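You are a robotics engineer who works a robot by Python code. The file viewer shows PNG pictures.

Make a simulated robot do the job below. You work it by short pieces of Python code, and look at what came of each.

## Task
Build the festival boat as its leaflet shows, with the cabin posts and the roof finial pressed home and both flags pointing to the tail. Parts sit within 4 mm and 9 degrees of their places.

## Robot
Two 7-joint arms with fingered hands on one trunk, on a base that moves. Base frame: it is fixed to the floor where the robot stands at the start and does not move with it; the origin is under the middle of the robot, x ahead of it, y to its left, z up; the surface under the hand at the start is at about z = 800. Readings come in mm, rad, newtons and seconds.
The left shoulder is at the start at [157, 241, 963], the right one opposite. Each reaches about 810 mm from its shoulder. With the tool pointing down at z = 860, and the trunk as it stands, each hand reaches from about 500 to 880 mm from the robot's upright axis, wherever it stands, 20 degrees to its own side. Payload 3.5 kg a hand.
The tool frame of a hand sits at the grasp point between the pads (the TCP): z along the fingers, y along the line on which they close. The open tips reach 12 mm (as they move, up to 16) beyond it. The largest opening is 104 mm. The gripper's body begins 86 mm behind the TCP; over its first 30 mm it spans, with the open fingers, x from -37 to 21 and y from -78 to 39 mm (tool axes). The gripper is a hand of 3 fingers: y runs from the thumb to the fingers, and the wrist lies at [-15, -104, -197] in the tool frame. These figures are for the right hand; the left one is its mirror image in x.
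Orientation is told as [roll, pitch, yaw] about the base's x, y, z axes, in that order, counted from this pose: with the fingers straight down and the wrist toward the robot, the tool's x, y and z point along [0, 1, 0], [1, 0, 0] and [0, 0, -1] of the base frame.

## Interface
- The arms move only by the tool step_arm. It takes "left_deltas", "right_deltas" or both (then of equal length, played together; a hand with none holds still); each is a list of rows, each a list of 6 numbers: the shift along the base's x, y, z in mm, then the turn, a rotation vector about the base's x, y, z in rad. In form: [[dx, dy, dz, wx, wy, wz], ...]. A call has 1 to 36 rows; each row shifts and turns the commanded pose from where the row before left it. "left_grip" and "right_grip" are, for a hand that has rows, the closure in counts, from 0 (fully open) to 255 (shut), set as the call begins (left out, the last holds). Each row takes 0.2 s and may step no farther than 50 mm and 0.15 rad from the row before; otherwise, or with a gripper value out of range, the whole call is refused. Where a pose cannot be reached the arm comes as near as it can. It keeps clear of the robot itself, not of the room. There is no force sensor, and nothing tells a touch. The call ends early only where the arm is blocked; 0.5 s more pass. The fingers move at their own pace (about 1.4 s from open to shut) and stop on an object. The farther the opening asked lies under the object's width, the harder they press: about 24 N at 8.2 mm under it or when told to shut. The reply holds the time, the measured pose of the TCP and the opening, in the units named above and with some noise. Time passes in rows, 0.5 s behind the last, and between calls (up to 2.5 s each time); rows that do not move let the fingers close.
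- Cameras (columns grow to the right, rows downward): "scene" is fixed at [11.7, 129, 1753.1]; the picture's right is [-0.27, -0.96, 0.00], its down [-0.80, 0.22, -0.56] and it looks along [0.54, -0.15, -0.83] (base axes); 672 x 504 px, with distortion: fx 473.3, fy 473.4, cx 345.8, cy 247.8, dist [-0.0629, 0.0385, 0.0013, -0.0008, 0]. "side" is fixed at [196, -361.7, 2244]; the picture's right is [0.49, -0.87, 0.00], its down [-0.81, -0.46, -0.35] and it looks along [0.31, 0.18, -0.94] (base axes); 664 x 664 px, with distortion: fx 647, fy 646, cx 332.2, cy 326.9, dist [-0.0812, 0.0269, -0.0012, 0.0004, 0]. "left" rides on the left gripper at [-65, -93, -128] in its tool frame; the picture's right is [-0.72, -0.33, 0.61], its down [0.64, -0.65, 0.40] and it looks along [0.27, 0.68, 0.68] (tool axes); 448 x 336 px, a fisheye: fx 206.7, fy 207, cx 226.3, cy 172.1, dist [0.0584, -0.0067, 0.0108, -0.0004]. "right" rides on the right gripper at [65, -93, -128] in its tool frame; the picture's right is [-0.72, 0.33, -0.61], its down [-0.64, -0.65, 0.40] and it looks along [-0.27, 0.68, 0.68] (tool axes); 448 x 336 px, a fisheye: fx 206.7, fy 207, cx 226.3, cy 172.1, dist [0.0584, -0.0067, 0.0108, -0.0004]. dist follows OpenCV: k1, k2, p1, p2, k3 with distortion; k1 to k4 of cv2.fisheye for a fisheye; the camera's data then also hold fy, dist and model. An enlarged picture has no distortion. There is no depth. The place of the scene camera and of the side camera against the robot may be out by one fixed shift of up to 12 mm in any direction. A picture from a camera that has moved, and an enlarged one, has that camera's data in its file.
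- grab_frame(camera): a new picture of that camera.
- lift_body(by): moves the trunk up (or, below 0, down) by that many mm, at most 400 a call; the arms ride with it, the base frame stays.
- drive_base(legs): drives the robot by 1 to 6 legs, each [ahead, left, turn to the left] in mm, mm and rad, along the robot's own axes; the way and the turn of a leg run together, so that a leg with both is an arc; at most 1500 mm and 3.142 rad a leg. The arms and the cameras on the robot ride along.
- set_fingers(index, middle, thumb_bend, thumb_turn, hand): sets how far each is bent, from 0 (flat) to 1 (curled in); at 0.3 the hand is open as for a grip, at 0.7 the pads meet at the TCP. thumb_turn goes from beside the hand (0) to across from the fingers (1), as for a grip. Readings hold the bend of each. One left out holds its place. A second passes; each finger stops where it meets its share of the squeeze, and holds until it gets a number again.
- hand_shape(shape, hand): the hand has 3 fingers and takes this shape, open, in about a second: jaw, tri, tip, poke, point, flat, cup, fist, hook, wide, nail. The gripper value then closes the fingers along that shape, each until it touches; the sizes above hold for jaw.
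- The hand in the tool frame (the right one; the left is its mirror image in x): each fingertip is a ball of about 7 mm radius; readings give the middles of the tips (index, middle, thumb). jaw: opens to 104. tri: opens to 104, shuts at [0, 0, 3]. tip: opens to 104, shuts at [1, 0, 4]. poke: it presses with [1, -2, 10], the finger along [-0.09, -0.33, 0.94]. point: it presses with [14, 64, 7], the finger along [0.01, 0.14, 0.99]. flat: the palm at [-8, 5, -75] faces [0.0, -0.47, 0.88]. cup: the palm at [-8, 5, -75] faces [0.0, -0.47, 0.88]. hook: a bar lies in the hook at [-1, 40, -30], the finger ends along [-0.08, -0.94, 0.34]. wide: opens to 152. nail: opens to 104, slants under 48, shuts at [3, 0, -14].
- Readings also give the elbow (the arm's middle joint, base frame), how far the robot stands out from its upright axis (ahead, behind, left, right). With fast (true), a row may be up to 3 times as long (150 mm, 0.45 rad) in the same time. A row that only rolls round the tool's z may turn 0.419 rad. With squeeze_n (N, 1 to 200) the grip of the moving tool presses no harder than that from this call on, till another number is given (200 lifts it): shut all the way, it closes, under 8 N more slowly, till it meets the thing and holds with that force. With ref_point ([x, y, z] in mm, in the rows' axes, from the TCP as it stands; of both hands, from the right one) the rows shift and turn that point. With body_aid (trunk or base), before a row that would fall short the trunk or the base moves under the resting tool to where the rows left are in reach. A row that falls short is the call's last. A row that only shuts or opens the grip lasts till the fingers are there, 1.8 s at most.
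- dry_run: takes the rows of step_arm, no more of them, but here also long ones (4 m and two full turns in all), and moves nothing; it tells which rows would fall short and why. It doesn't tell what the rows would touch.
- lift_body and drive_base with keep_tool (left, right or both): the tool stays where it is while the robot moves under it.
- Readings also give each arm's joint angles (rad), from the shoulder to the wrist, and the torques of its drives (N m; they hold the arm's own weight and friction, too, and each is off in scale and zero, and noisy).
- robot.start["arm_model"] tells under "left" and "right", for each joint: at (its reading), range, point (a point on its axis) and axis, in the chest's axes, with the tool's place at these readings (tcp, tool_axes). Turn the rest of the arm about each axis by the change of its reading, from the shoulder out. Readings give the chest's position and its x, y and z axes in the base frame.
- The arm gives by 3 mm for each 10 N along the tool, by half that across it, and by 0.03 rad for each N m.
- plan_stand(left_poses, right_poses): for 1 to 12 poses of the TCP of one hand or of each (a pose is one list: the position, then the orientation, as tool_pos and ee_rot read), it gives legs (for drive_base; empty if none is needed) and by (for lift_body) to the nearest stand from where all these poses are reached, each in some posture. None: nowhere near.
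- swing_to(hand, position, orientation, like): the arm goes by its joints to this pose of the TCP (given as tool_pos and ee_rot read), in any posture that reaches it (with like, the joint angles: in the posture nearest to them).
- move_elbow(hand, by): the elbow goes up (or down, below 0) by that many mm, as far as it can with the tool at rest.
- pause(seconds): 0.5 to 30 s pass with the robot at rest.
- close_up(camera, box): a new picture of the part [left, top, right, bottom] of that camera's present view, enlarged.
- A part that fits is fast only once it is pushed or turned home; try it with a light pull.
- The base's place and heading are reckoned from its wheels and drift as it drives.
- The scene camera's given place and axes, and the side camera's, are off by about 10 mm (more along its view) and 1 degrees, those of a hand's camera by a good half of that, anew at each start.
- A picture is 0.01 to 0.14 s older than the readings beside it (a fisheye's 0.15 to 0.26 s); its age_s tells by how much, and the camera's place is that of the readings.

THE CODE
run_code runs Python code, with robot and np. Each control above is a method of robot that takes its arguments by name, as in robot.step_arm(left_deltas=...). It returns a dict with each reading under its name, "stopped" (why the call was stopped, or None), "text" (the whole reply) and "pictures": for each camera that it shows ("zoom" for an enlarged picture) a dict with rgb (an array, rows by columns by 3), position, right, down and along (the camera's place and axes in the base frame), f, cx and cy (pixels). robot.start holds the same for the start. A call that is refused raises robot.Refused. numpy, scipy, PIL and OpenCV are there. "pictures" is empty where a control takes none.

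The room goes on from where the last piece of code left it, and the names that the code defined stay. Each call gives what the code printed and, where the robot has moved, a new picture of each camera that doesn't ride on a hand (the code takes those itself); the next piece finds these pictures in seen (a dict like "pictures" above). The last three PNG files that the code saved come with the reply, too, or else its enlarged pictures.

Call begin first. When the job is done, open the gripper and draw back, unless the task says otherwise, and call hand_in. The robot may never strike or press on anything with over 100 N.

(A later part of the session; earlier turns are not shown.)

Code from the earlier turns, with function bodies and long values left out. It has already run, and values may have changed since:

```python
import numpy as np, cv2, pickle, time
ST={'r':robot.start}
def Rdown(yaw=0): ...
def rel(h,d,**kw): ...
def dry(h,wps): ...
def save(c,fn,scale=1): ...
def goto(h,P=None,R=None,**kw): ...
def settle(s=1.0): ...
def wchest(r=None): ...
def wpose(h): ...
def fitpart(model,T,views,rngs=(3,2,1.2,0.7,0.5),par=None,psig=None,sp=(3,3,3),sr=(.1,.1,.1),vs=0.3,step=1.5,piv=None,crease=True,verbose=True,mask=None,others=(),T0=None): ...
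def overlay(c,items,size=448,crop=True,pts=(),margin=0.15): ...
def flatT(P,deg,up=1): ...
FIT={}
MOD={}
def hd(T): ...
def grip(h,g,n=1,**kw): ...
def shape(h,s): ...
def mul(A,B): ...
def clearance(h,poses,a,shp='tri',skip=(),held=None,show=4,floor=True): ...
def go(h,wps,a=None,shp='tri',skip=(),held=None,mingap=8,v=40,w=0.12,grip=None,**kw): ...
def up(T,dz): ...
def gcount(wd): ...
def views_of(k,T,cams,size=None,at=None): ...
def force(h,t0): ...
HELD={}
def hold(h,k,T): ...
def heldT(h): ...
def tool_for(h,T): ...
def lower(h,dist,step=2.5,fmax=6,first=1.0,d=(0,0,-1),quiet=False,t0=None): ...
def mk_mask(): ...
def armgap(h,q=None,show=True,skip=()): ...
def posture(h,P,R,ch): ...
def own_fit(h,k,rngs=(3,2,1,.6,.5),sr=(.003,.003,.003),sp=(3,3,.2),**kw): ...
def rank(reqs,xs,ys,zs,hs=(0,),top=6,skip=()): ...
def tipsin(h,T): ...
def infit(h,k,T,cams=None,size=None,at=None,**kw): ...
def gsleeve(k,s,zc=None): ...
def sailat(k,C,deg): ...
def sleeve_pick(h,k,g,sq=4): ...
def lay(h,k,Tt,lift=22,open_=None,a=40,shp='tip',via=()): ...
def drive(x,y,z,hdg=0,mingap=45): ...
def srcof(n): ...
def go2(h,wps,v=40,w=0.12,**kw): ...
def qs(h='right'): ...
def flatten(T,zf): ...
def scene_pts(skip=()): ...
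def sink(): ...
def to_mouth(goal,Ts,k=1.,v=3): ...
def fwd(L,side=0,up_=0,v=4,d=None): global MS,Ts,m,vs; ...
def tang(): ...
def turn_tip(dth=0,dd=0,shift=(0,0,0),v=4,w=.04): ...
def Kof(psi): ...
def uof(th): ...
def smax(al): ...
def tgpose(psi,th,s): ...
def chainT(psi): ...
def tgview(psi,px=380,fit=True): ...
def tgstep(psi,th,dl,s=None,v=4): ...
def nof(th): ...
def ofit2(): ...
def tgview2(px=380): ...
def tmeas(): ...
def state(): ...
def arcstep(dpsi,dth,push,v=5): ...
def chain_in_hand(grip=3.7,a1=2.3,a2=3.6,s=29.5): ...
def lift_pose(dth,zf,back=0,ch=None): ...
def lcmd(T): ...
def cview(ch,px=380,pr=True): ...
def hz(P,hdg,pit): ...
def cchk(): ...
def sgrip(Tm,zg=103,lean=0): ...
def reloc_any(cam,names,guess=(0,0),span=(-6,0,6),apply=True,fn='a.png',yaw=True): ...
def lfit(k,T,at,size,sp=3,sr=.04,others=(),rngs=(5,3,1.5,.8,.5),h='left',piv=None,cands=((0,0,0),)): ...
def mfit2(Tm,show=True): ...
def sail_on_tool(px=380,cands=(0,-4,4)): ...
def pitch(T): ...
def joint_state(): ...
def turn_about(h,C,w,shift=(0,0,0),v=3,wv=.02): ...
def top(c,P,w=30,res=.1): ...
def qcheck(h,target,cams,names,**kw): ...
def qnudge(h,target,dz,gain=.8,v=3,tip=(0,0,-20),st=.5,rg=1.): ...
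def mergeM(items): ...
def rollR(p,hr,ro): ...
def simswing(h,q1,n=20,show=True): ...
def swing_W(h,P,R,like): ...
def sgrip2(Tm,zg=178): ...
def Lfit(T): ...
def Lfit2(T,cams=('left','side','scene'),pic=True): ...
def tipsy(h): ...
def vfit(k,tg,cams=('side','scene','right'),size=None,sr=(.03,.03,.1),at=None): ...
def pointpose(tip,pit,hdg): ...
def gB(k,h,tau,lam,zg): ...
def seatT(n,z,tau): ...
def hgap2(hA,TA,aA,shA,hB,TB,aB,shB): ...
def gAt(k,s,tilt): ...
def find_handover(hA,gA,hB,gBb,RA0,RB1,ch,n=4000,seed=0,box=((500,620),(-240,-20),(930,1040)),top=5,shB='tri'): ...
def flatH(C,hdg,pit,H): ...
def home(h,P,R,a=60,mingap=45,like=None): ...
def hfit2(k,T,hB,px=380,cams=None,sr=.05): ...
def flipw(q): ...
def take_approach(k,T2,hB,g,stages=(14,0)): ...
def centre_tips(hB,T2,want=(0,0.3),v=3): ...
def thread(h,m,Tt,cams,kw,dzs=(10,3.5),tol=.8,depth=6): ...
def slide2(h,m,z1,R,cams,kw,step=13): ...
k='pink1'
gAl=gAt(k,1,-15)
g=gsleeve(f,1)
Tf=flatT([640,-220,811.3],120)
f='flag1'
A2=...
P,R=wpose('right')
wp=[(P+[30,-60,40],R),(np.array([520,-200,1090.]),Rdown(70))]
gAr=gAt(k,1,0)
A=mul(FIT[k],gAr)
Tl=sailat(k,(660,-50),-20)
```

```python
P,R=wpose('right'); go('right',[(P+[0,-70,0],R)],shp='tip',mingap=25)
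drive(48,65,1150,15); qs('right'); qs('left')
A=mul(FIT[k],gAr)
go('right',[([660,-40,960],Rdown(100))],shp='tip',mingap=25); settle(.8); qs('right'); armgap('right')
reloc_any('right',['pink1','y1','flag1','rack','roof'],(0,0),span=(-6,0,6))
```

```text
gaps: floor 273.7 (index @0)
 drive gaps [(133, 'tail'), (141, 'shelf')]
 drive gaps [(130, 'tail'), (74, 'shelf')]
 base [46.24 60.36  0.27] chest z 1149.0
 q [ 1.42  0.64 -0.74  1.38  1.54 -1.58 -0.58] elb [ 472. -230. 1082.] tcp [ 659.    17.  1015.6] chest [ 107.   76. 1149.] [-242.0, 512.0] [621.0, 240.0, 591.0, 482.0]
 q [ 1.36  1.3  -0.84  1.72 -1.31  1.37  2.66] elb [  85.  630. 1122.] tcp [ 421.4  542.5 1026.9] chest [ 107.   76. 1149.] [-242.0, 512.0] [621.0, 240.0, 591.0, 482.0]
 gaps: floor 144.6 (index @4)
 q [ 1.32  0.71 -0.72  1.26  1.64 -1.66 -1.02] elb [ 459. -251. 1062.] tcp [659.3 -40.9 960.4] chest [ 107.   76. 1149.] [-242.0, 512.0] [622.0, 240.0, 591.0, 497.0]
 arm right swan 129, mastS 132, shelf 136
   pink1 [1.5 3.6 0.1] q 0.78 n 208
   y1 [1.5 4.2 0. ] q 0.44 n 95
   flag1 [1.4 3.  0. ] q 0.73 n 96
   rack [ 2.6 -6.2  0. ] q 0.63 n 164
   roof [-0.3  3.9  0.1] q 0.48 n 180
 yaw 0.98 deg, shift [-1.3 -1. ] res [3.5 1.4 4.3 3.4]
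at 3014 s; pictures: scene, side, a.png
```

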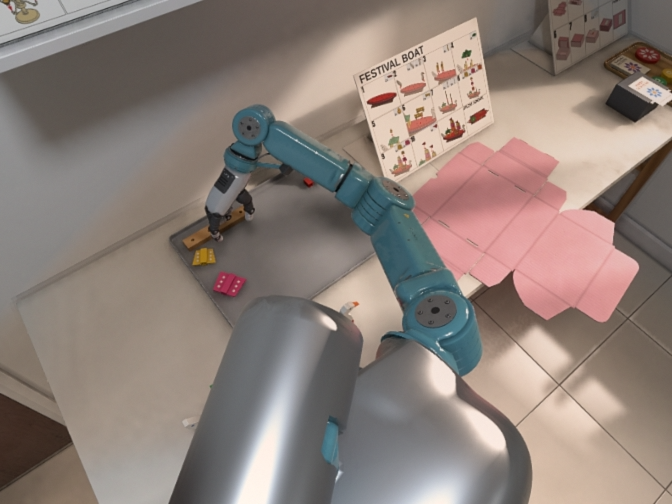

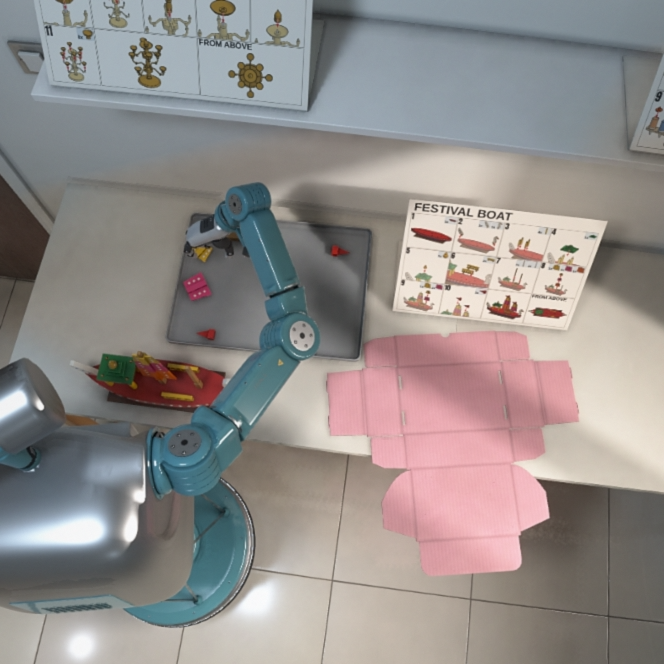

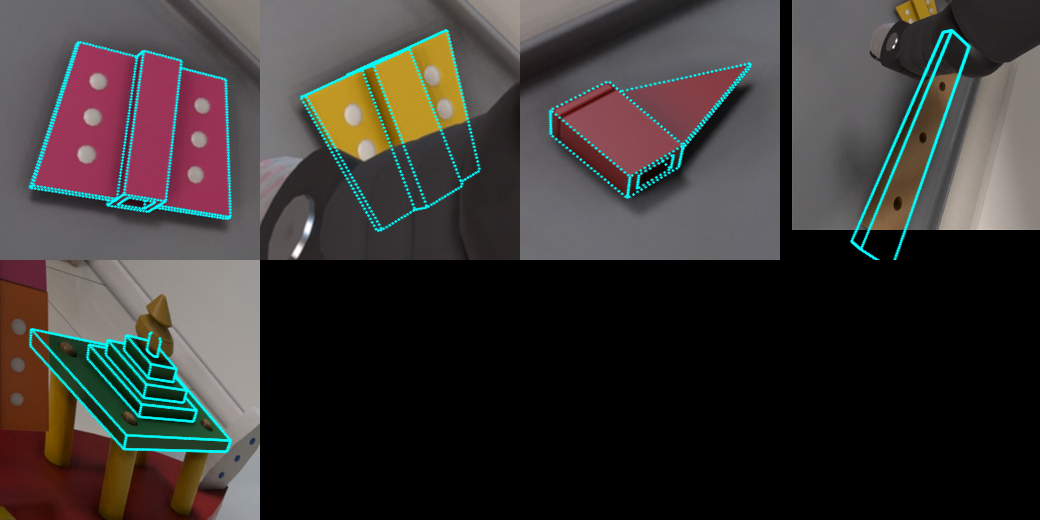

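```python
reloc_any('right',['pink1','flag1','roof','tail','swan'],(0,0),span=(-4,0,4))
print(ST['r']['right_shape'],ST['r']['right_gripper_width'])
grip('right',gcount(68),n=4)
FIT[k]=flatten(own_fit('right',k,sr=(.003,.003,.05)),804.5); print(FIT[k][0],hd(FIT[k]))
A=mul(FIT[k],gAr); go('right',[up(A,45)],shp='tip',mingap=15,skip=(k,)); settle(.7); qs('right'); armgap('right')
FIT[k]=flatten(own_fit('right',k,sr=(.003,.003,.05)),804.5); print(FIT[k][0],hd(FIT[k])); clearance('right',[mul(FIT[k],gAr)],41,'tip',skip=(k,))
```

```text
pink1 [0.1 3.5 0.1] q 0.79 n 213
   flag1 [1.2 0.9 0. ] q 0.79 n 104
   roof [-3.3 -0.6  0.1] q 0.48 n 173
   tail [-6.1 -0.1  0. ] q 0.68 n 67
 yaw -1.18 deg, shift [ 1.6 -1.1] res [1.1 1.1 0.9 2.1]
tip 61.4
[651.    -8.45 811.4 ] 126.05816313250159
 gaps: rim 34.9 (index @5), floor 45.1 (index @5), y1 63.3 (thumb @5)
 q [ 1.27  0.47 -0.84  1.    1.59 -1.71 -1.51] elb [ 466. -180. 1034.] tcp [637.8  13.3 861.5] chest [ 106.   73. 1149.] [-242.0, 512.0] [663.0, 240.0, 591.0, 432.0]
 arm right swan 83, mastS 84, y2 132
[651.44  -8.58 811.4 ] 126.23231294492383
 gaps: rim -0.2 (index @0), floor 0.1 (index @0), y1 46.5 (thumb @0), flag1 100.0 (index @0)
at 3018 s; pictures: scene, side, a.png
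```

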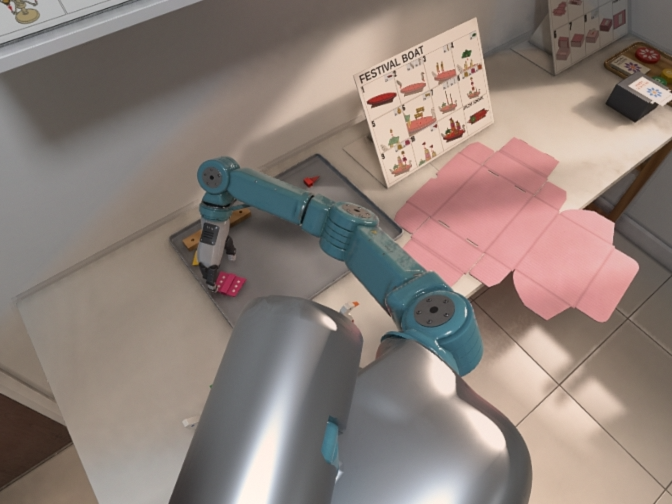

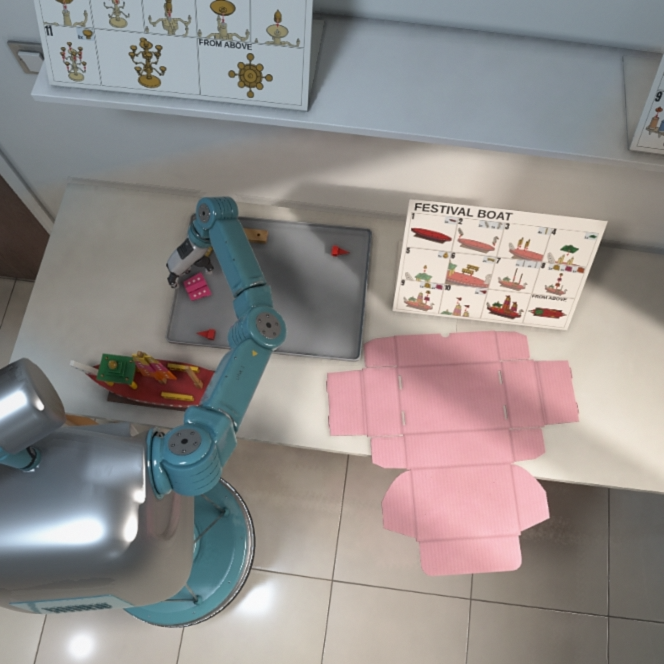

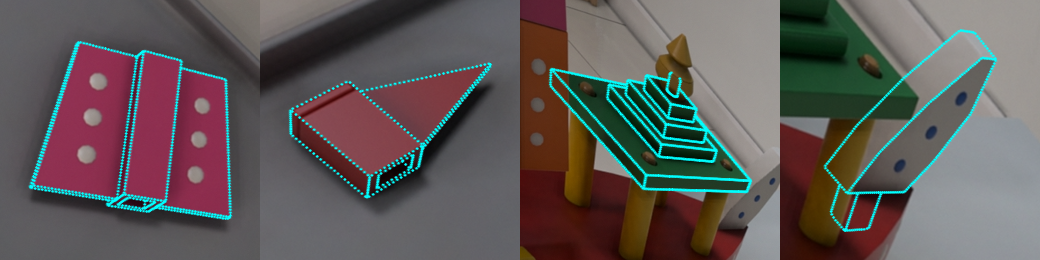

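```python
grip('right',gcount(59),n=4); print(ST['r']['right_gripper_width'],ST['r']['right_fingertips'])
a_=ST['r']['right_gripper_width']/2+7
gg=(gAr[0]+[1,0,0],gAr[1]); A=mul(FIT[k],gg); clearance('right',[A],a_,'tip',skip=(k,))
goto('right',*up(A,14),v=10); settle(.7); T0=own_fit('right',k); print(tipsin('right',T0))
v=views_of(k,T0,['right'],150)[0]
rim=scene_pts()['rim']; rim=rim[np.linalg.norm(rim[:,:2]-[615,50],axis=1)<70]
save(overlay(v,[(MOD[k],T0)],640,pts=list(rim[::3]),crop=False),'a.png')
```

```text
60.2 [[0.0, 35.6, 3.6], [-9.1, -3.5, -46.0], [0.6, -38.8, 2.6]]
 gaps: floor 1.1 (index @0), rim 2.3 (index @0), y1 46.7 (thumb @0), flag1 100.2 (index @0)
[array([13.91, -2.06, 60.6 ]), array([63.44,  7.17, 21.45]), array([ 14.79,  -2.4 , -13.81])]
at 3021 s; pictures: scene, side, a.png
```

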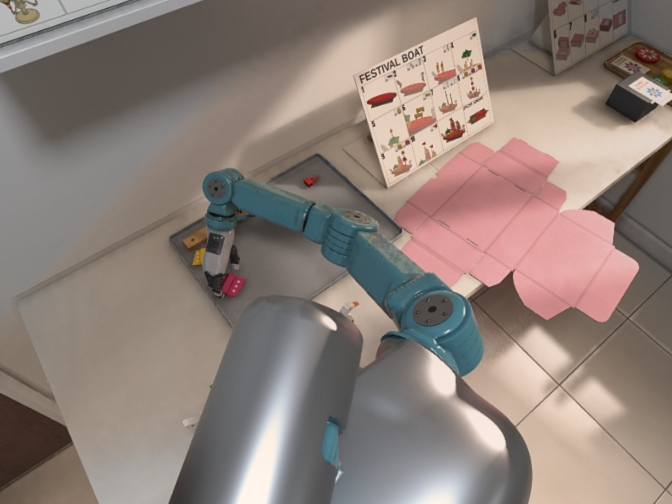

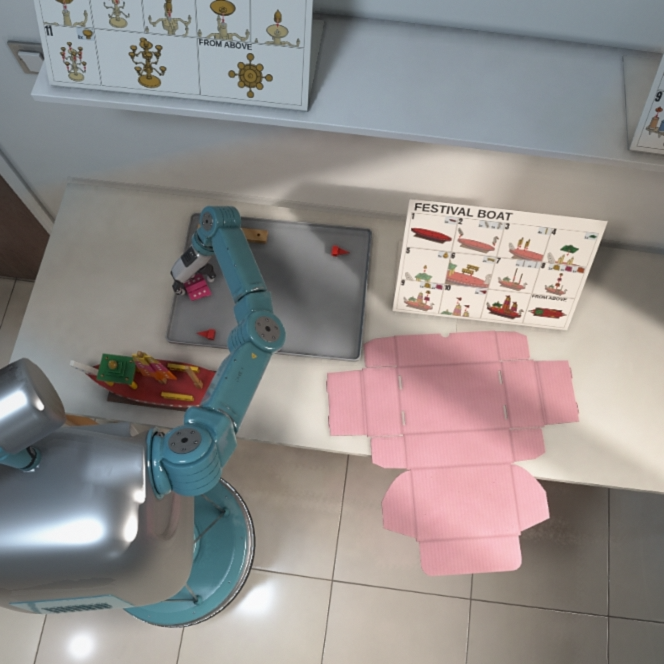

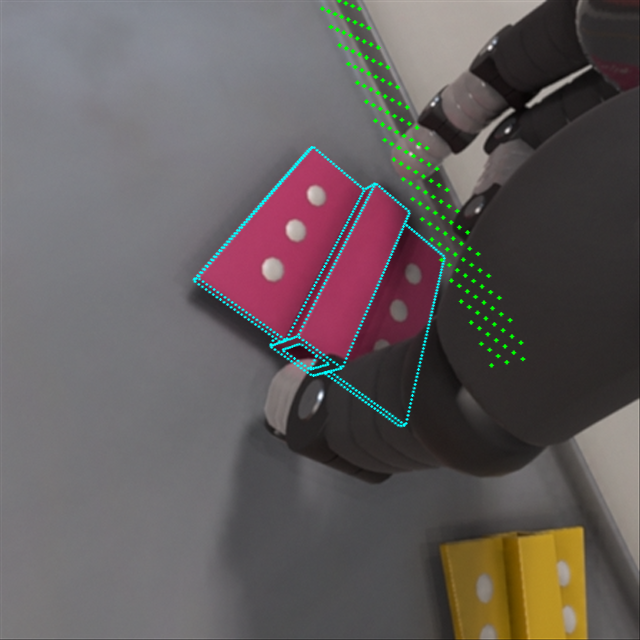

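```python
T=sleeve_pick('right',k,gAr,sq=4)
```

```text
centre [ 0.03 -0.77 -2.09] tool axes [ 0.43 -0.64  2.09]
  centre [ 0.01 -0.64 -0.65] tool axes [ 0.37 -0.52  0.65]
  centre [ 0.04 -0.68 -4.58] tool axes [ 0.37 -0.57  4.58]
  centre [-1.1  -0.55 -0.99] tool axes [1.22 0.21 0.99]
  centre [ 0.29 -0.35 -1.03] tool axes [-0.03 -0.46  1.03]
 F [ 0.07 -0.18  0.14] [array([ 2.  , -0.17, 62.76]), array([  3.49,  -0.54, -13.35])]
 closed [[-0.1, 28.2, 3.9], [-8.0, -4.6, -55.6], [-0.4, -31.6, 3.0]] 44.6 [0.01 0.08 0.26]
 part moved [0.09 0.77 0.01]
 lifted [[-0.1, 28.2, 3.9], [-8.0, -4.6, -55.6], [-0.4, -31.6, 3.0]]
 P [651.61  -9.98 821.66] x [-0.01  0.03  1.  ] tips in part [-0.21  0.58 55.12] [-1.19  0.67 -4.68] ['167/245'] 44.6
 P [651.42 -10.61 821.38] x [-0.01  0.03  1.  ] tips in part [-0.04  0.89 54.51] [-1.25 -0.16 -4.48] ['168/251'] 44.1
at 3034 s; pictures: scene, side, a.png
```

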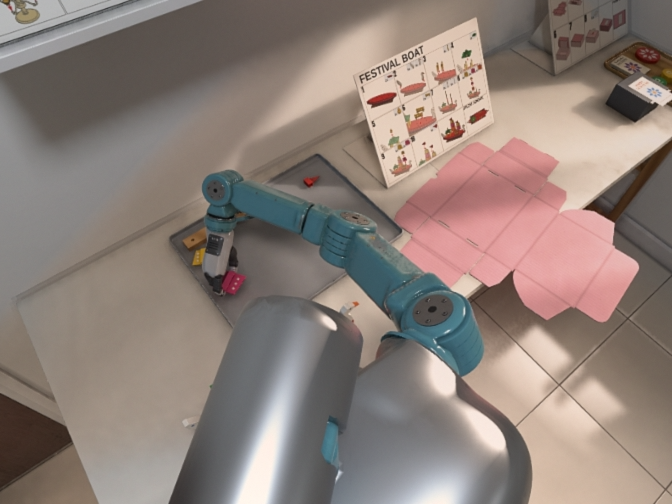

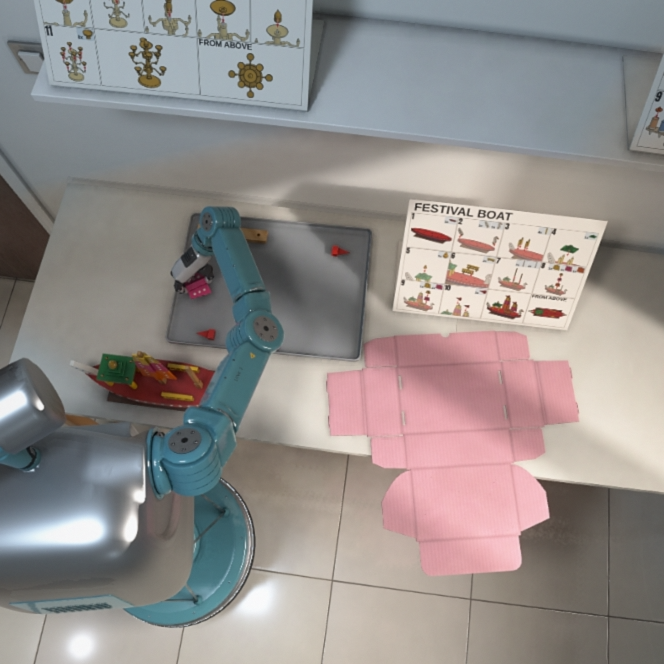

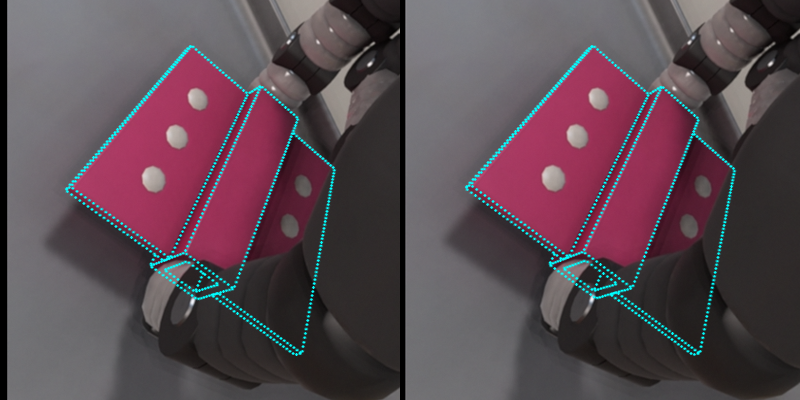

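```python
h='right'; rel(h,[0,0,20],v=10)
for C,dg in (((655,-25),80),((670,-45),35),((675,-55),5)):
    A=up(tool_for(h,sailat(k,C,dg)),28); go(h,[A],a=32,shp='tip',held=HELD[h],mingap=8,v=20,w=.08); settle(.5); qs(h)
    if armgap(h)<60: break
T,im=infit(h,k,heldT(h)); hold(h,k,T); FIT[k]=T
```

```text
gaps: rim 23.6 (index @0), floor 26.4 (thumb @7), y1 37.4 (part @6)
 q [ 1.    0.74 -0.71  1.44  1.44 -1.25 -0.76] elb [ 416. -272. 1000.] tcp [655.6 -24.7 842.6] chest [ 106.   73. 1149.] [-242.0, 512.0] [606.0, 240.0, 591.0, 506.0]
 arm right swan 101, mastS 133, floor 142
 gaps: floor 26.4 (thumb @7), y1 32.8 (index @4), rim 46.5 (index @0)
 q [ 0.88  0.83 -0.7   1.75  0.86 -1.14  0.28] elb [ 397. -297.  990.] tcp [673.1 -42.4 843.1] chest [ 107.   73. 1148.] [-242.0, 512.0] [627.0, 240.0, 591.0, 528.0]
 arm right swan 98, floor 132, mastS 134
 gaps: floor 26.4 (thumb @5), y1 36.8 (index @0), rack 59.5 (index @5)
 q [ 0.84  0.73 -0.68  1.82  0.47 -1.43  0.84] elb [ 394. -271.  969.] tcp [676.9 -55.8 841.8] chest [ 107.   73. 1148.] [-242.0, 512.0] [631.0, 240.0, 591.0, 505.0]
 arm right swan 69, mastS 101, floor 112
 P [649.7  -57.62 839.76] x [0.01 0.01 1.  ] tips in part [-0.21  0.85 54.53] [-2.4   0.94 -2.83] ['143/241'] 43.8
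at 3043 s; pictures: scene, side, 14900_zoom.png
```

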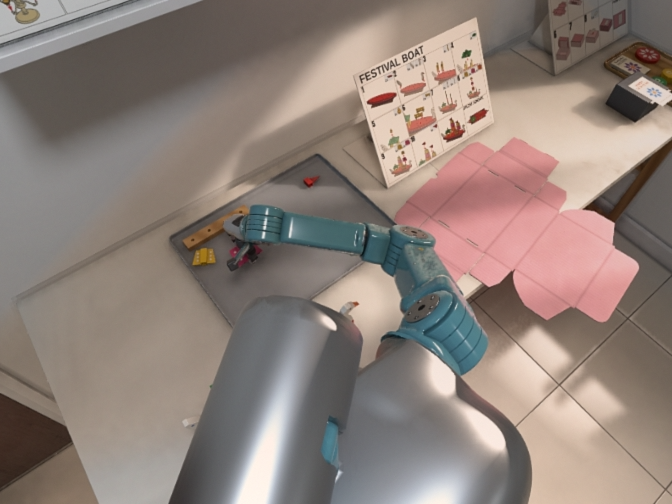

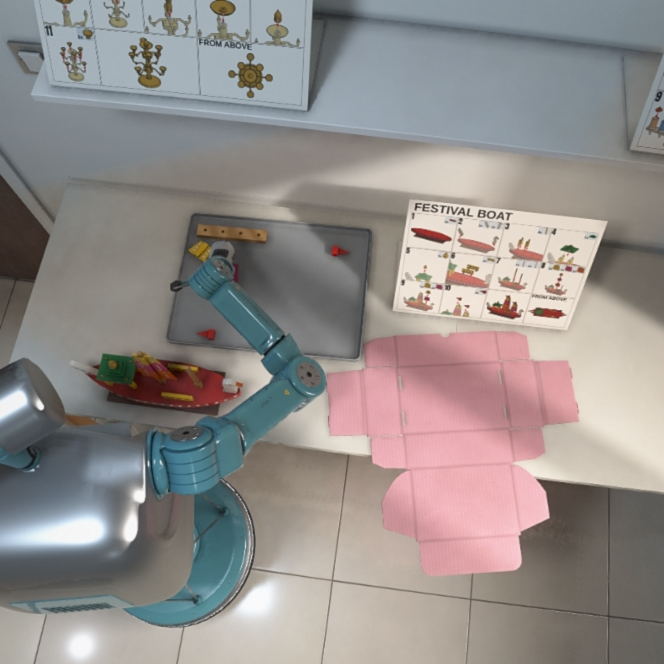

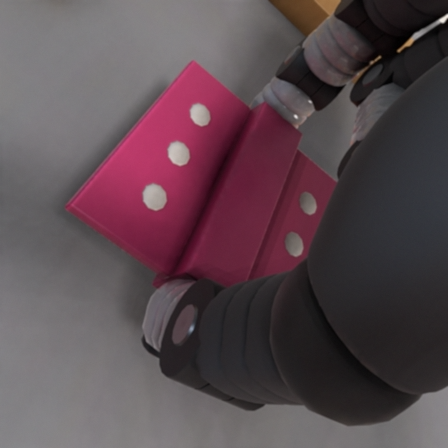

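```python
im=lay(h,k,sailat(k,(682,-58),-8),lift=0.1,open_=64,a=32); save(im,'a.png'); qs(h); armgap(h)
FIT[k]=flatten(own_fit(h,k,sr=(.003,.003,.05)),804.5); print(FIT[k][0],hd(FIT[k]))
FIT['y1']=flatten(own_fit(h,'y1',sr=(.003,.003,.05)),804.5); print(FIT['y1'][0],hd(FIT['y1']))
```

```text
gaps: floor 5.7 (thumb @3), y1 42.1 (part @3), rack 47.5 (index @3)
 arm right swan 45, mastS 87, hull 94
 lower 2.0:[0.7, 0.3, -0.7] 3.0:[-0.4, -0.2, 0.1] 4.0:[1.3, 0.4, 0.5] 5.0:[1.2, 0.3, 0.8] 6.0:[0.6, 0.9, 2.5]
 moved [ 0.01 -0.77 -3.12] cmd 6.0 F [-0.21  0.68  2.61]
 P [657.35 -55.13 813.95] x [ 0.   -0.01  1.  ] tips in part [-0.53  0.81 54.15] [-1.05 -0.27 -4.  ] ['179/254'] 44.3
 q [ 0.87  0.66 -0.68  1.8   0.35 -1.57  1.02] elb [ 403. -255.  967.] tcp [684.1 -60.4 850.9] chest [ 106.   73. 1149.] [-242.0, 512.0] [641.0, 240.0, 591.0, 489.0]
 arm right swan 59, mastS 92, floor 108
[659.07 -55.2  811.4 ] -9.291344972839845
[719.08  32.95 811.4 ] -26.988003608438117
at 3054 s; pictures: scene, side, a.png
```

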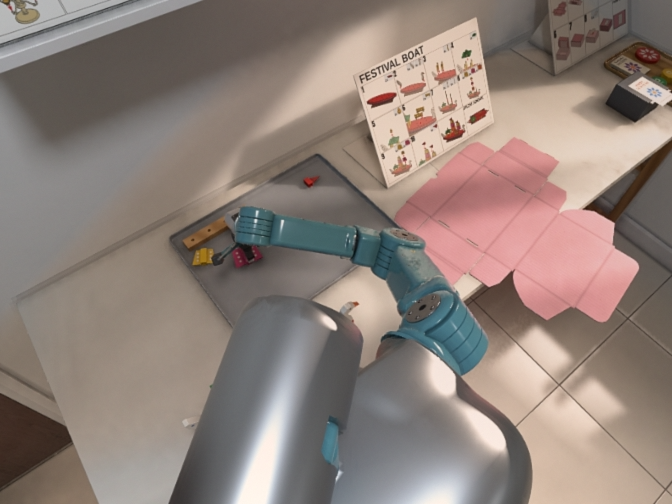

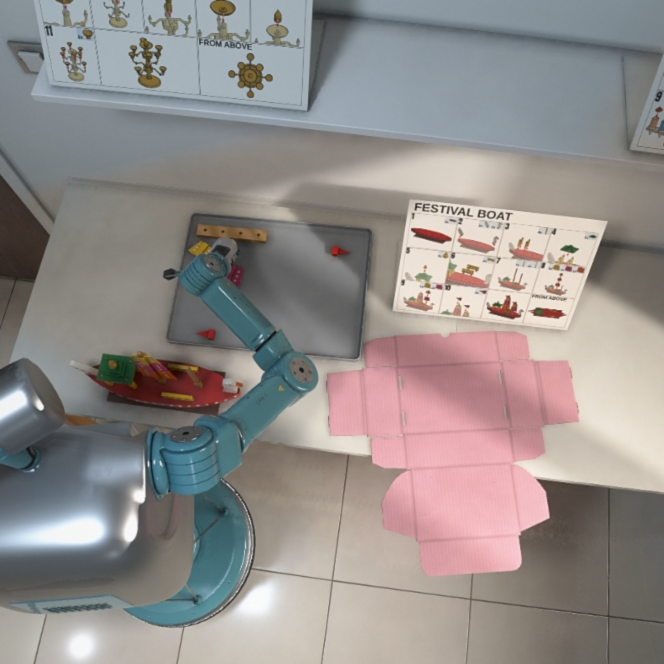

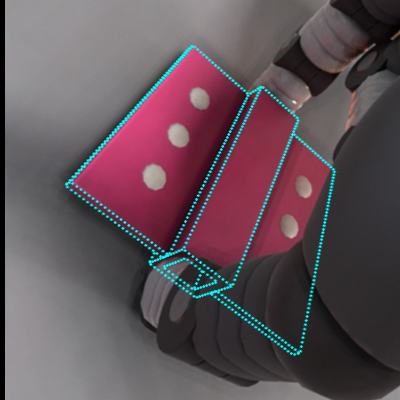

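```python
P,R=wpose(h); go(h,[(P+[0,0,30],R),([700,-10,885],Rdown(55))],shp='tip',mingap=20); settle(.5)
r=shape(h,'poke'); r=grip(h,0,n=1) if False else r; print(ST['r']['right_fingertips'])
def poke_to(h,pt,R,dz):
    c=np.array(ST['r'][h+'_fingertips'][0]); return np.asarray(pt,float)+[0,0,7+dz]-R@c,R
def poke_pt(h): P,R=wpose(h); return P+R@np.array(ST['r'][h+'_fingertips'][0])-[0,0,7]
f='y1'; pt=FIT[f][0]+FIT[f][1]@[6.85,0,18]
A=poke_to(h,pt,Rdown(55),12); go2(h,[A],v=20); settle(.7); qs(h); armgap(h)
T0=own_fit(h,f); print(T0[0]-FIT[f][0], poke_pt(h)-(T0[0]+T0[1]@[6.85,0,18]))
v=views_of(f,T0,[h],130)[0]; save(overlay(v,[(MOD[f],T0)],560,pts=[poke_pt(h),poke_pt(h)+[0,0,7]],crop=False),'a.png')
```

```text
gaps: pink1 23.5 (thumb @0), floor 34.3 (thumb @0), rack 54.8 (index @0)
[[1.6, 5.6, 5.0], [-8.9, -2.6, -41.7], [11.4, 0.7, -38.2]]
 q [ 1.12  0.52 -0.72  1.18  1.09 -1.16 -0.36] elb [ 446. -201. 1003.] tcp [732.7  16.8 842. ] chest [ 106.   73. 1149.] [-242.0, 512.0] [700.0, 240.0, 591.0, 448.0]
 arm right swan 64, mastS 89, hull 121
[-0.59 -1.01 -0.02] [-3.49 -5.08 13.95]
at 3061 s; pictures: scene, side, a.png
```

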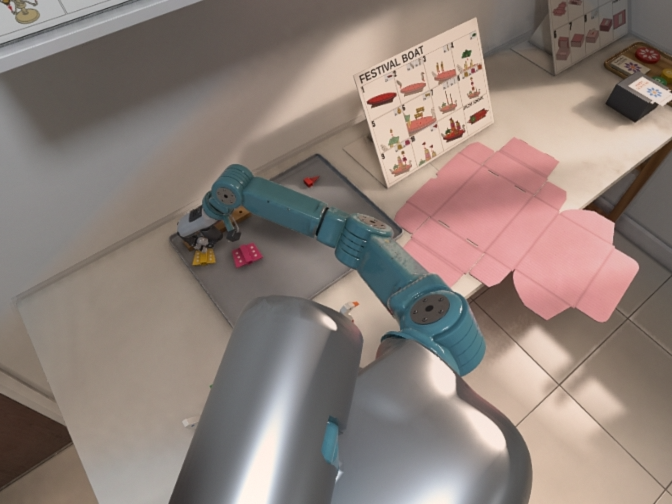

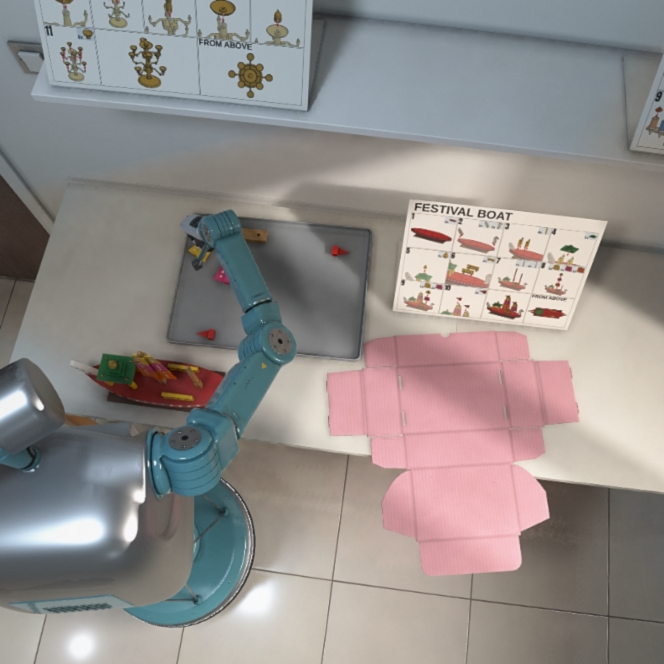

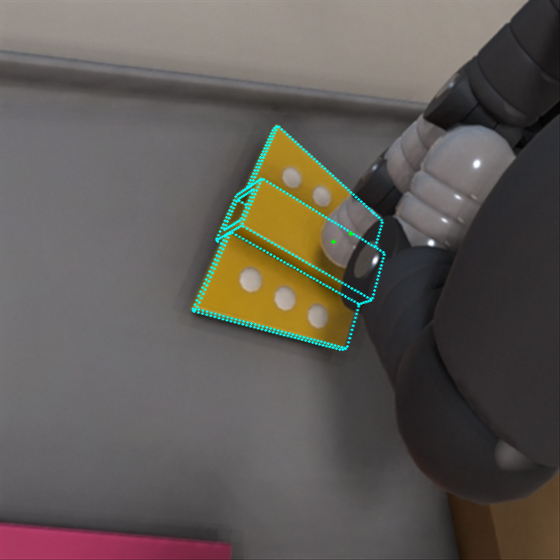

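```python
def touch_top(h,f,loc,R,fmax=1.3):
    for dz in (6,3):
        T0=own_fit(h,f); pt=T0[0]+T0[1]@np.array(loc,float); e=pt+[0,0,dz]-poke_pt(h); rel(h,e*[.9,.9,1],v=4); settle(.6)
    T0=own_fit(h,f); print(' over',poke_pt(h)-(T0[0]+T0[1]@np.array(loc,float)),ST['r'][h+'_fingertips'][0])
    ok,d=lower(h,7,step=1,fmax=fmax); print(' at',poke_pt(h)-(T0[0]+T0[1]@np.array(loc,float)),ST['r'][h+'_fingertips'][0]); FIT[f]=T0; return not ok
def drag(h,f,d,n=1,v=4):
    for i in range(n):
        p0=poke_pt(h); rel(h,[d[0]/n,d[1]/n,0],v=v); settle(.5); dp=poke_pt(h)-p0; F=force(h,ST['t0'])
        best=None
        for s in (1,.5,0):
            Tg=(FIT[f][0]+s*dp*[1,1,0],FIT[f][1]); vs=views_of(f,Tg,[h],90)
            T,i_=fitpart(MOD[f],Tg,vs,rngs=(4,2.5,1.2,.6),sp=(4,4,.2),sr=(.003,.003,.2),mask=mk_mask(),verbose=False,vs=.01)
            if best is None or i_['inl'][0]>best[1]: best=(T,i_['inl'][0],i_['nvis'][0],vs)
            if i_['inl'][0]>.6*i_['nvis'][0]: break
        T=best[0]; print('  finger',dp.round(1),'part',(T[0]-FIT[f][0]).round(1),'hd %.0f'%hd(T),best[1:3],'F',F.round(1),'tip in part',(T[1].T@(poke_pt(h)-T[0])).round(1)); lag=np.linalg.norm((T[0]-FIT[f][0]-dp)[:2]); FIT[f]=T
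        if lag>5 or F[2]>6: break
    save(overlay(best[3][0],[(MOD[f],T)],480,pts=[poke_pt(h)],crop=False),'a.png')
if touch_top(h,f,(6.85,0,18),Rdown(55)): drag(h,f,(-8,-4))
```

```text
over [-0.38 -0.21  3.11] [2.5, 0.6, 2.8]
 lower 2.0:[0.7, 0.6, 0.4] 3.0:[0.3, 0.7, 1.1] 4.0:[0.8, 0.9, 2.3]
 moved [ 1.42  0.54 -2.26] cmd 4.0 F [1.22 0.6  2.11]
 at [ 0.97 -1.34  0.65] [1.6, -0.8, 3.0]
  finger [-9.  -3.8 -0.7] part [-7.3 -3.3  0. ] hd -27 (136, 209) F [0.9 1.1 2.2] tip in part [ 6.8  2.  18.2]
at 3068 s; pictures: scene, side, a.png
```

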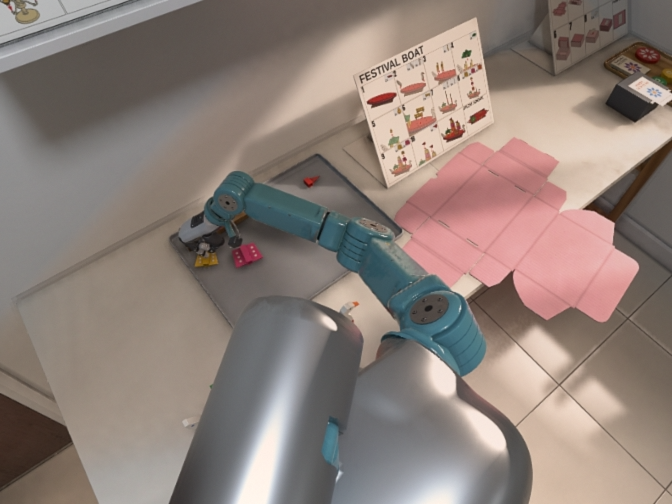

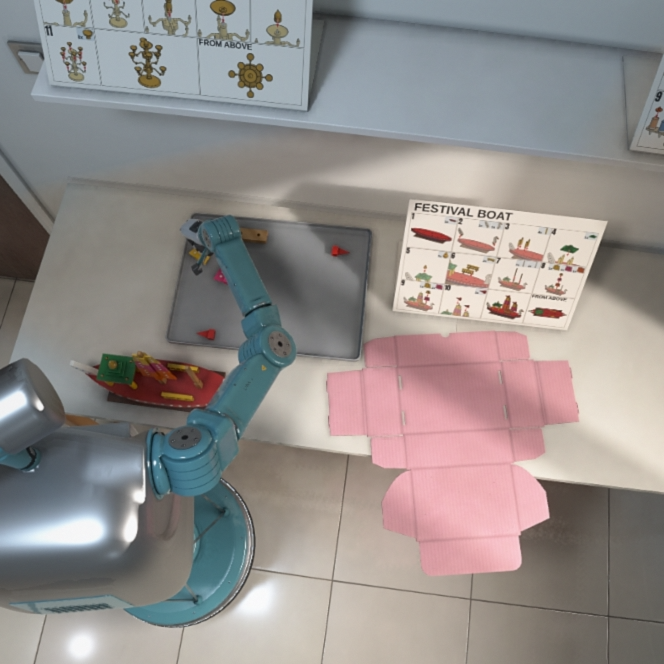

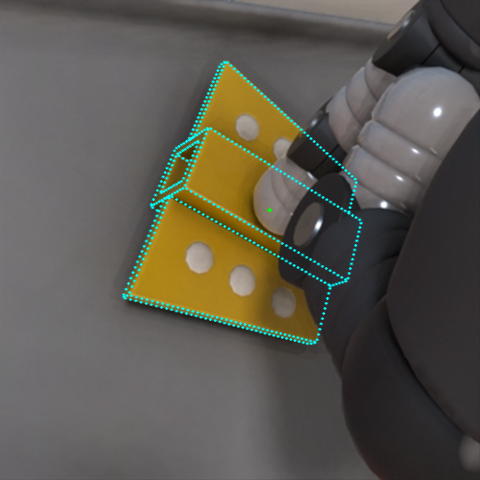

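```python
drag(h,f,(-30,-8),n=2); rel(h,[0,0,30],v=8); settle(.6)
FIT[f]=flatten(own_fit(h,f,sr=(.003,.003,.05)),804.5); print(FIT[f][0],hd(FIT[f]))
clearance('left',[mul(FIT[f],gAt(f,1,-15))],36,'tip',skip=(f,)); clearance('left',[mul(FIT[k],gAt(k,1,-15))],41,'tip',skip=(k,))
f='flag1'; pt=FIT[f][0]+FIT[f][1]@[6.8,0,10]; ch=wchest()
for yw in (70,90,110,130):
    for p_ in (pt,pt+[100,-90,0]):
        A=poke_to(h,p_,Rdown(yw),0); p=posture(h,*A,ch); print(yw,p[0].round(1),round(p[1],2),end=' '); armgap(h,p[0]); clearance(h,[A],8,'tip',skip=(f,))
```

```text
finger [-13.7  -4.5  -0.3] part [-14.2  -5.1   0. ] hd -28 (141, 211) F [0.9 1.3 3.4] tip in part [ 6.4  0.9 18.4]
  finger [-18.4  -4.3   0.2] part [-16.8  -5.4   0. ] hd -28 (126, 211) F [0.7 1.1 0.6] tip in part [ 6.6  0.5 16.4]
[682.36  19.17 811.4 ] -27.45457701256246
 gaps: floor 0.2 (index @0), rim 19.8 (thumb @0), rack 26.6 (index @0), pink1 28.4 (index @0)
 gaps: floor 0.2 (index @0), y1 34.5 (middle @0), rack 39.1 (index @0), rim 94.4 (thumb @0)
70 [ 0.8  1.2 -0.9  2.1  1.3 -0.9 -0.2] 0.4  arm right swan 98, mastS 105, y2 149
 gaps: floor 12.5 (index @0), rim 19.2 (thumb @0), swan 33.8 (cam @0), mastS 45.1 (cam @0)
70 [ 0.8  1.1 -0.7  1.6  1.6 -1.  -0.7] 0.89  arm right swan 169, rim 170, floor 179
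 gaps: floor 12.5 (index @0), pink1 37.0 (index @0), rim 108.7 (thumb @0)
90 [ 0.9  1.1 -1.   2.   1.6 -1.  -0.7] 0.55  arm right swan 117, mastS 133, rim 169
 gaps: floor 12.5 (index @0), rim 22.0 (thumb @0), swan 53.4 (cam @0), hull 80.9 (index @0)
90 [ 0.9  1.  -0.8  1.4  1.8 -1.3 -1.2] 0.72  arm right swan 159, rim 166, floor 172
 gaps: floor 12.5 (index @0), pink1 39.5 (index @0), rim inf (index @0)
110 [ 0.9  1.  -0.9  1.8  1.7 -1.3 -1.1] 0.71  arm right swan 120, mastS 146, rim 164
 gaps: floor 12.5 (index @0), rim 18.5 (index @0), hull 71.5 (index @0), rail1 76.8 (index @0)
110 [ 1.4  1.  -1.4  1.2 -1.1  1.3  1.6] 0.67  arm right swan 170, mastS 173, wall 178
 gaps: floor 12.5 (index @0), pink1 44.3 (index @0), rim 108.7 (index @0)
130 [ 1.4  1.  -1.5  1.7 -1.1  1.3  1.7] 0.75  arm right swan 148, mastS 159, pink1 179
 gaps: floor 12.5 (index @0), rim 13.6 (index @0), hull 64.1 (index @0), rail1 69.0 (index @0)
130 [ 1.5  0.9 -1.6  1.  -1.   1.5  1.2] 0.48  arm right wall 149, mastS 159, swan 161
 gaps: floor 12.5 (index @0), pink1 50.4 (index @0), rim 101.1 (index @0), flag2 inf (index @0)
at 3074 s; pictures: scene, side, a.png
```

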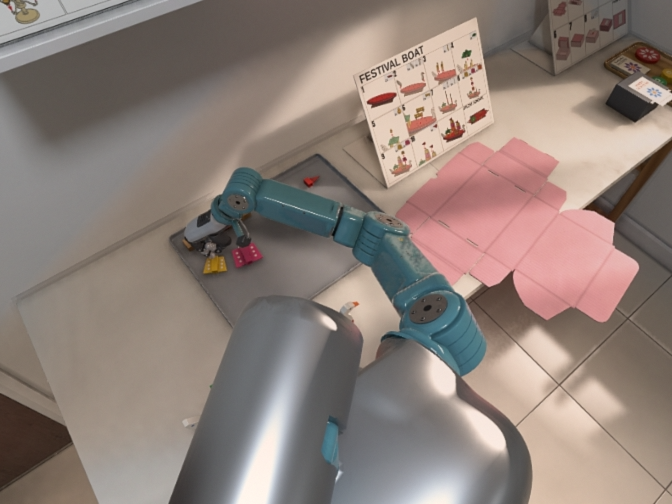

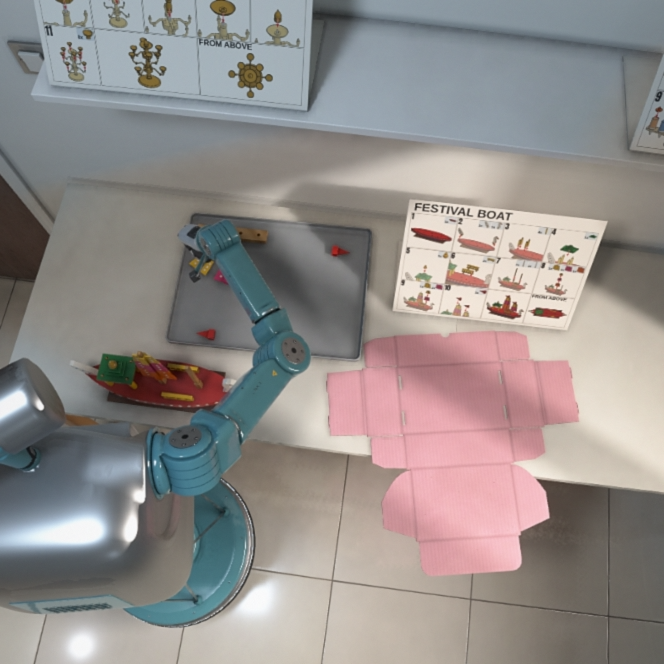

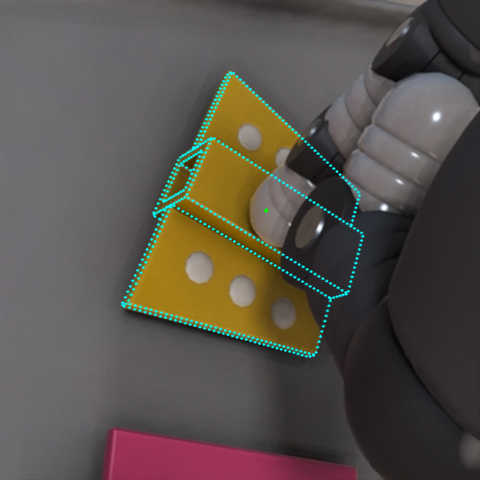

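```python
for C in ((650,-130),(680,-135),(620,-10)):
    Tf=flatT([C[0],C[1],811.3],hd(FIT[f])); A2=mul(Tf,gsleeve(f,-1)); print(C,end=' '); clearance('left',[A2],28,'tip',skip=(f,)); o=rank([('left',*A2),('left',*up(A2,60))],(48,),(60,140),(1170,1222),hs=(-.5,-.3),top=2)
A=poke_to(h,pt,Rdown(90),14)
go(h,[up(wpose(h),20),up(A,45)],a=8,shp='tip',mingap=20,v=35); settle(.5); qs(h); armgap(h)
goto(h,*A,v=15); settle(.6); armgap(h)
T0=own_fit(h,f,size=80); print(T0[0]-FIT[f][0], poke_pt(h)-(T0[0]+T0[1]@[6.8,0,10]))
v=views_of(f,T0,[h],110)[0]; save(overlay(v,[(MOD[f],T0)],560,pts=[poke_pt(h),poke_pt(h)+[0,0,7]],crop=False),'a.png')
```

```text
(650, -130)  gaps: floor 0.0 (index @0), pink1 32.6 (index @0), rim 93.1 (thumb @0)
  stand (48, 60, 1170, -0.5) margin 0.43 armgap 70 y2
  stand (48, 60, 1222, -0.5) margin 0.51 armgap 37 y2
(680, -135)  gaps: floor 0.0 (index @0), pink1 36.3 (index @0), rack 67.0 (index @0), rim inf (index @0)
  stand (48, 60, 1170, -0.5) margin 0.47 armgap 67 finial
  stand (48, 60, 1222, -0.5) margin 0.49 armgap 39 y2
(620, -10)  gaps: floor 0.0 (index @0), pink1 16.4 (index @0), y1 18.0 (index @0), rim 56.4 (middle @0)
  stand (48, 140, 1170, -0.3) margin 0.44 armgap 63 y2
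  stand (48, 60, 1170, -0.3) margin 0.41 armgap 64 y2
 gaps: y1 28.0 (index @0), floor 41.7 (index @0), pink1 46.5 (thumb @0)
 q [ 0.76  1.03 -0.55  2.02  1.57 -1.31 -0.61] elb [ 366. -350. 1017.] tcp [526.1 -53.1 885.1] chest [ 106.   73. 1149.] [-242.0, 512.0] [543.0, 240.0, 591.0, 568.0]
 arm right swan 135, mastS 149, floor 158
 arm right swan 109, mastS 131, floor 144
[ 1.45 -1.67 -0.01] [-3.49  1.08 13.81]
at 3078 s; pictures: scene, side, a.png
```

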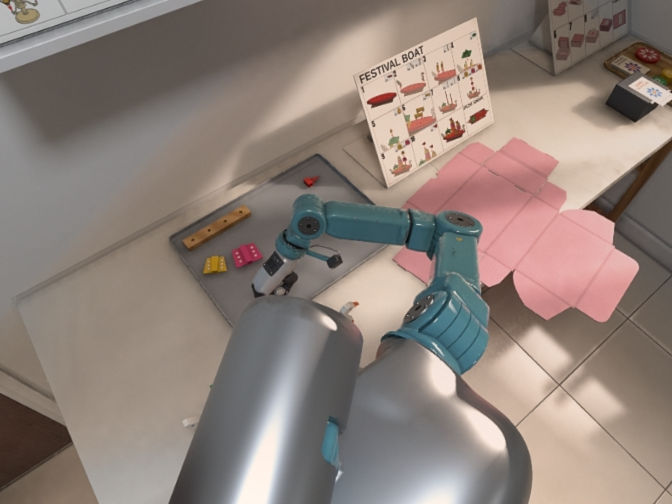

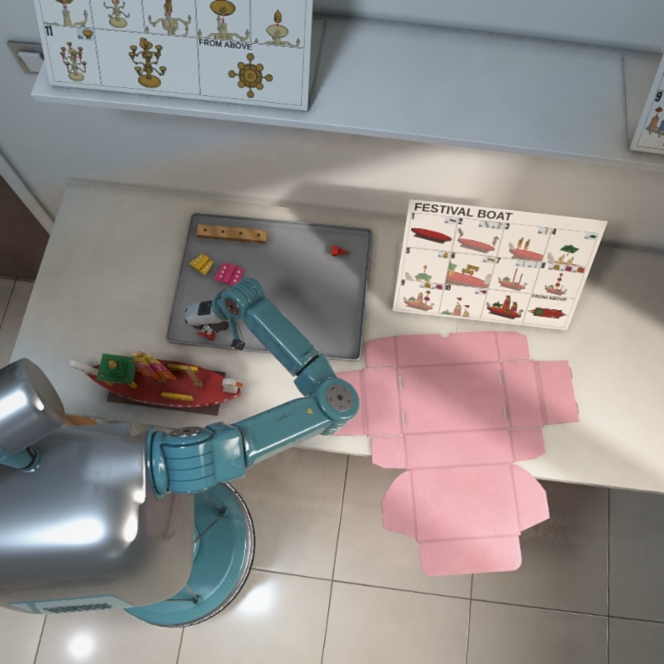

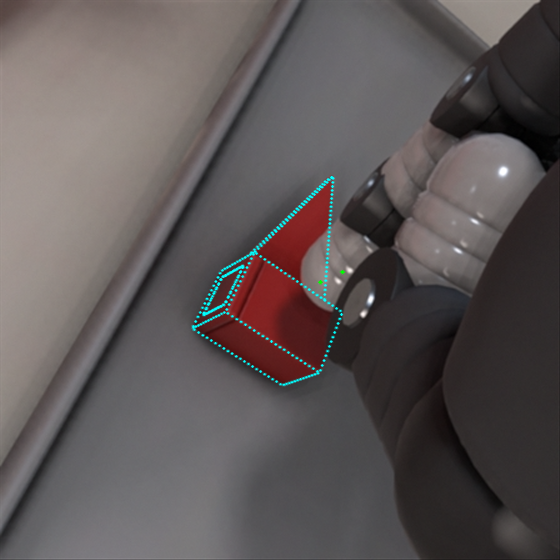

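```python
if touch_top(h,f,(6.8,0,11),Rdown(90)): drag(h,f,(24,2),n=2)
```

```text
over [0.38 0.92 3.27] [1.6, 0.4, 2.8]
 lower 2.0:[0.3, 0.4, -0.4] 3.0:[-0.1, 0.2, 1.7]
 moved [-0.66  1.11 -1.89] cmd 3.0 F [0.58 0.9  0.77]
 at [-0.28  2.03  1.38] [1.6, 0.4, 2.8]
  finger [12.5  1.6 -0.9] part [11.7  2.1  0. ] hd -177 (53, 122) F [0.1 0.6 0.5] tip in part [ 7.2  1.5 10.5]
  finger [11.   4.2  0.5] part [11.3  4.  -0. ] hd -177 (55, 119) F [0.1 0.8 0.8] tip in part [ 7.8  1.7 10.7]
at 3086 s; pictures: scene, side, a.png
```

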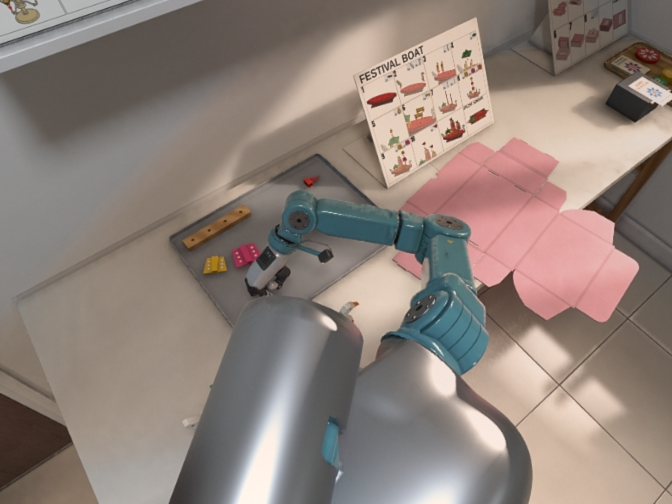

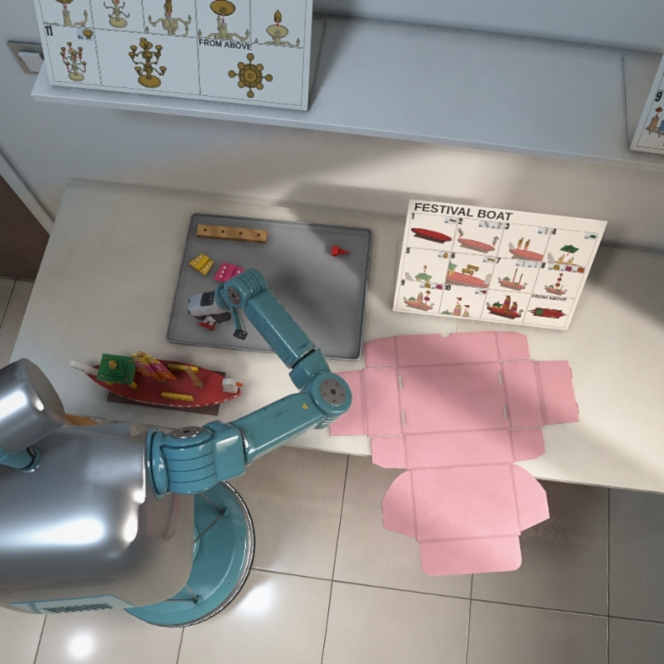

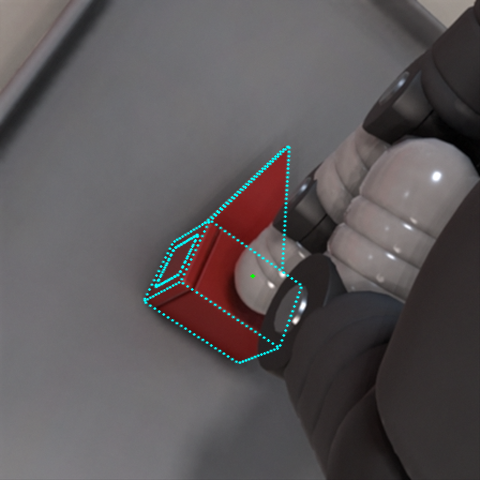

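```python
rel(h,[0,0,-.3],v=2); drag(h,f,(54,4),n=3); rel(h,[0,0,35],v=10); settle(.6)
FIT[f]=flatT([*own_fit(h,f,sr=(.003,.003,.08),size=80)[0][:2],811.3],hd(own_fit(h,f,sr=(.003,.003,.08),size=80))); print(FIT[f][0],hd(FIT[f]))
go(h,[([600,-120,940],Rdown(80)),([520,-300,1080],Rdown(70))],a=8,shp='tip',mingap=25); shape(h,'tri'); grip(h,gcount(28),n=4); qs(h)
A=mul(FIT[k],gAl); o=rank([('left',*A),('left',*up(A,60))],(20,48),(100,140,200),(1170,1222),hs=(-.5,-.3),top=4)
```

```text
finger [18.2 -2.  -0.1] part [ 8.1 -4.5 -0. ] hd -177 (73, 169) F [-0.4  0.2  0.7] tip in part [7.9 2.5 0.7]
[566.21 -51.29 811.3 ] -176.56551102215244
 gaps: flag1 33.7 (index @0), floor 47.3 (index @0), rim 75.6 (thumb @0)
 q [ 0.87  1.93 -0.55  1.73  2.41 -1.34 -1.02] elb [ 227. -425. 1234.] tcp [ 520.8 -300.  1078.3] chest [ 106.   74. 1151.] [-242.0, 512.0] [543.0, 240.0, 591.0, 618.0]
  stand (48, 200, 1170, -0.5) margin 0.6 armgap 108 tail
  stand (48, 140, 1222, -0.5) margin 0.67 armgap 98 tail
  stand (48, 140, 1170, -0.5) margin 0.77 armgap 97 tail
  stand (48, 100, 1222, -0.5) margin 0.8 armgap 95 tail
at 3096 s; pictures: scene, side, a.png
```

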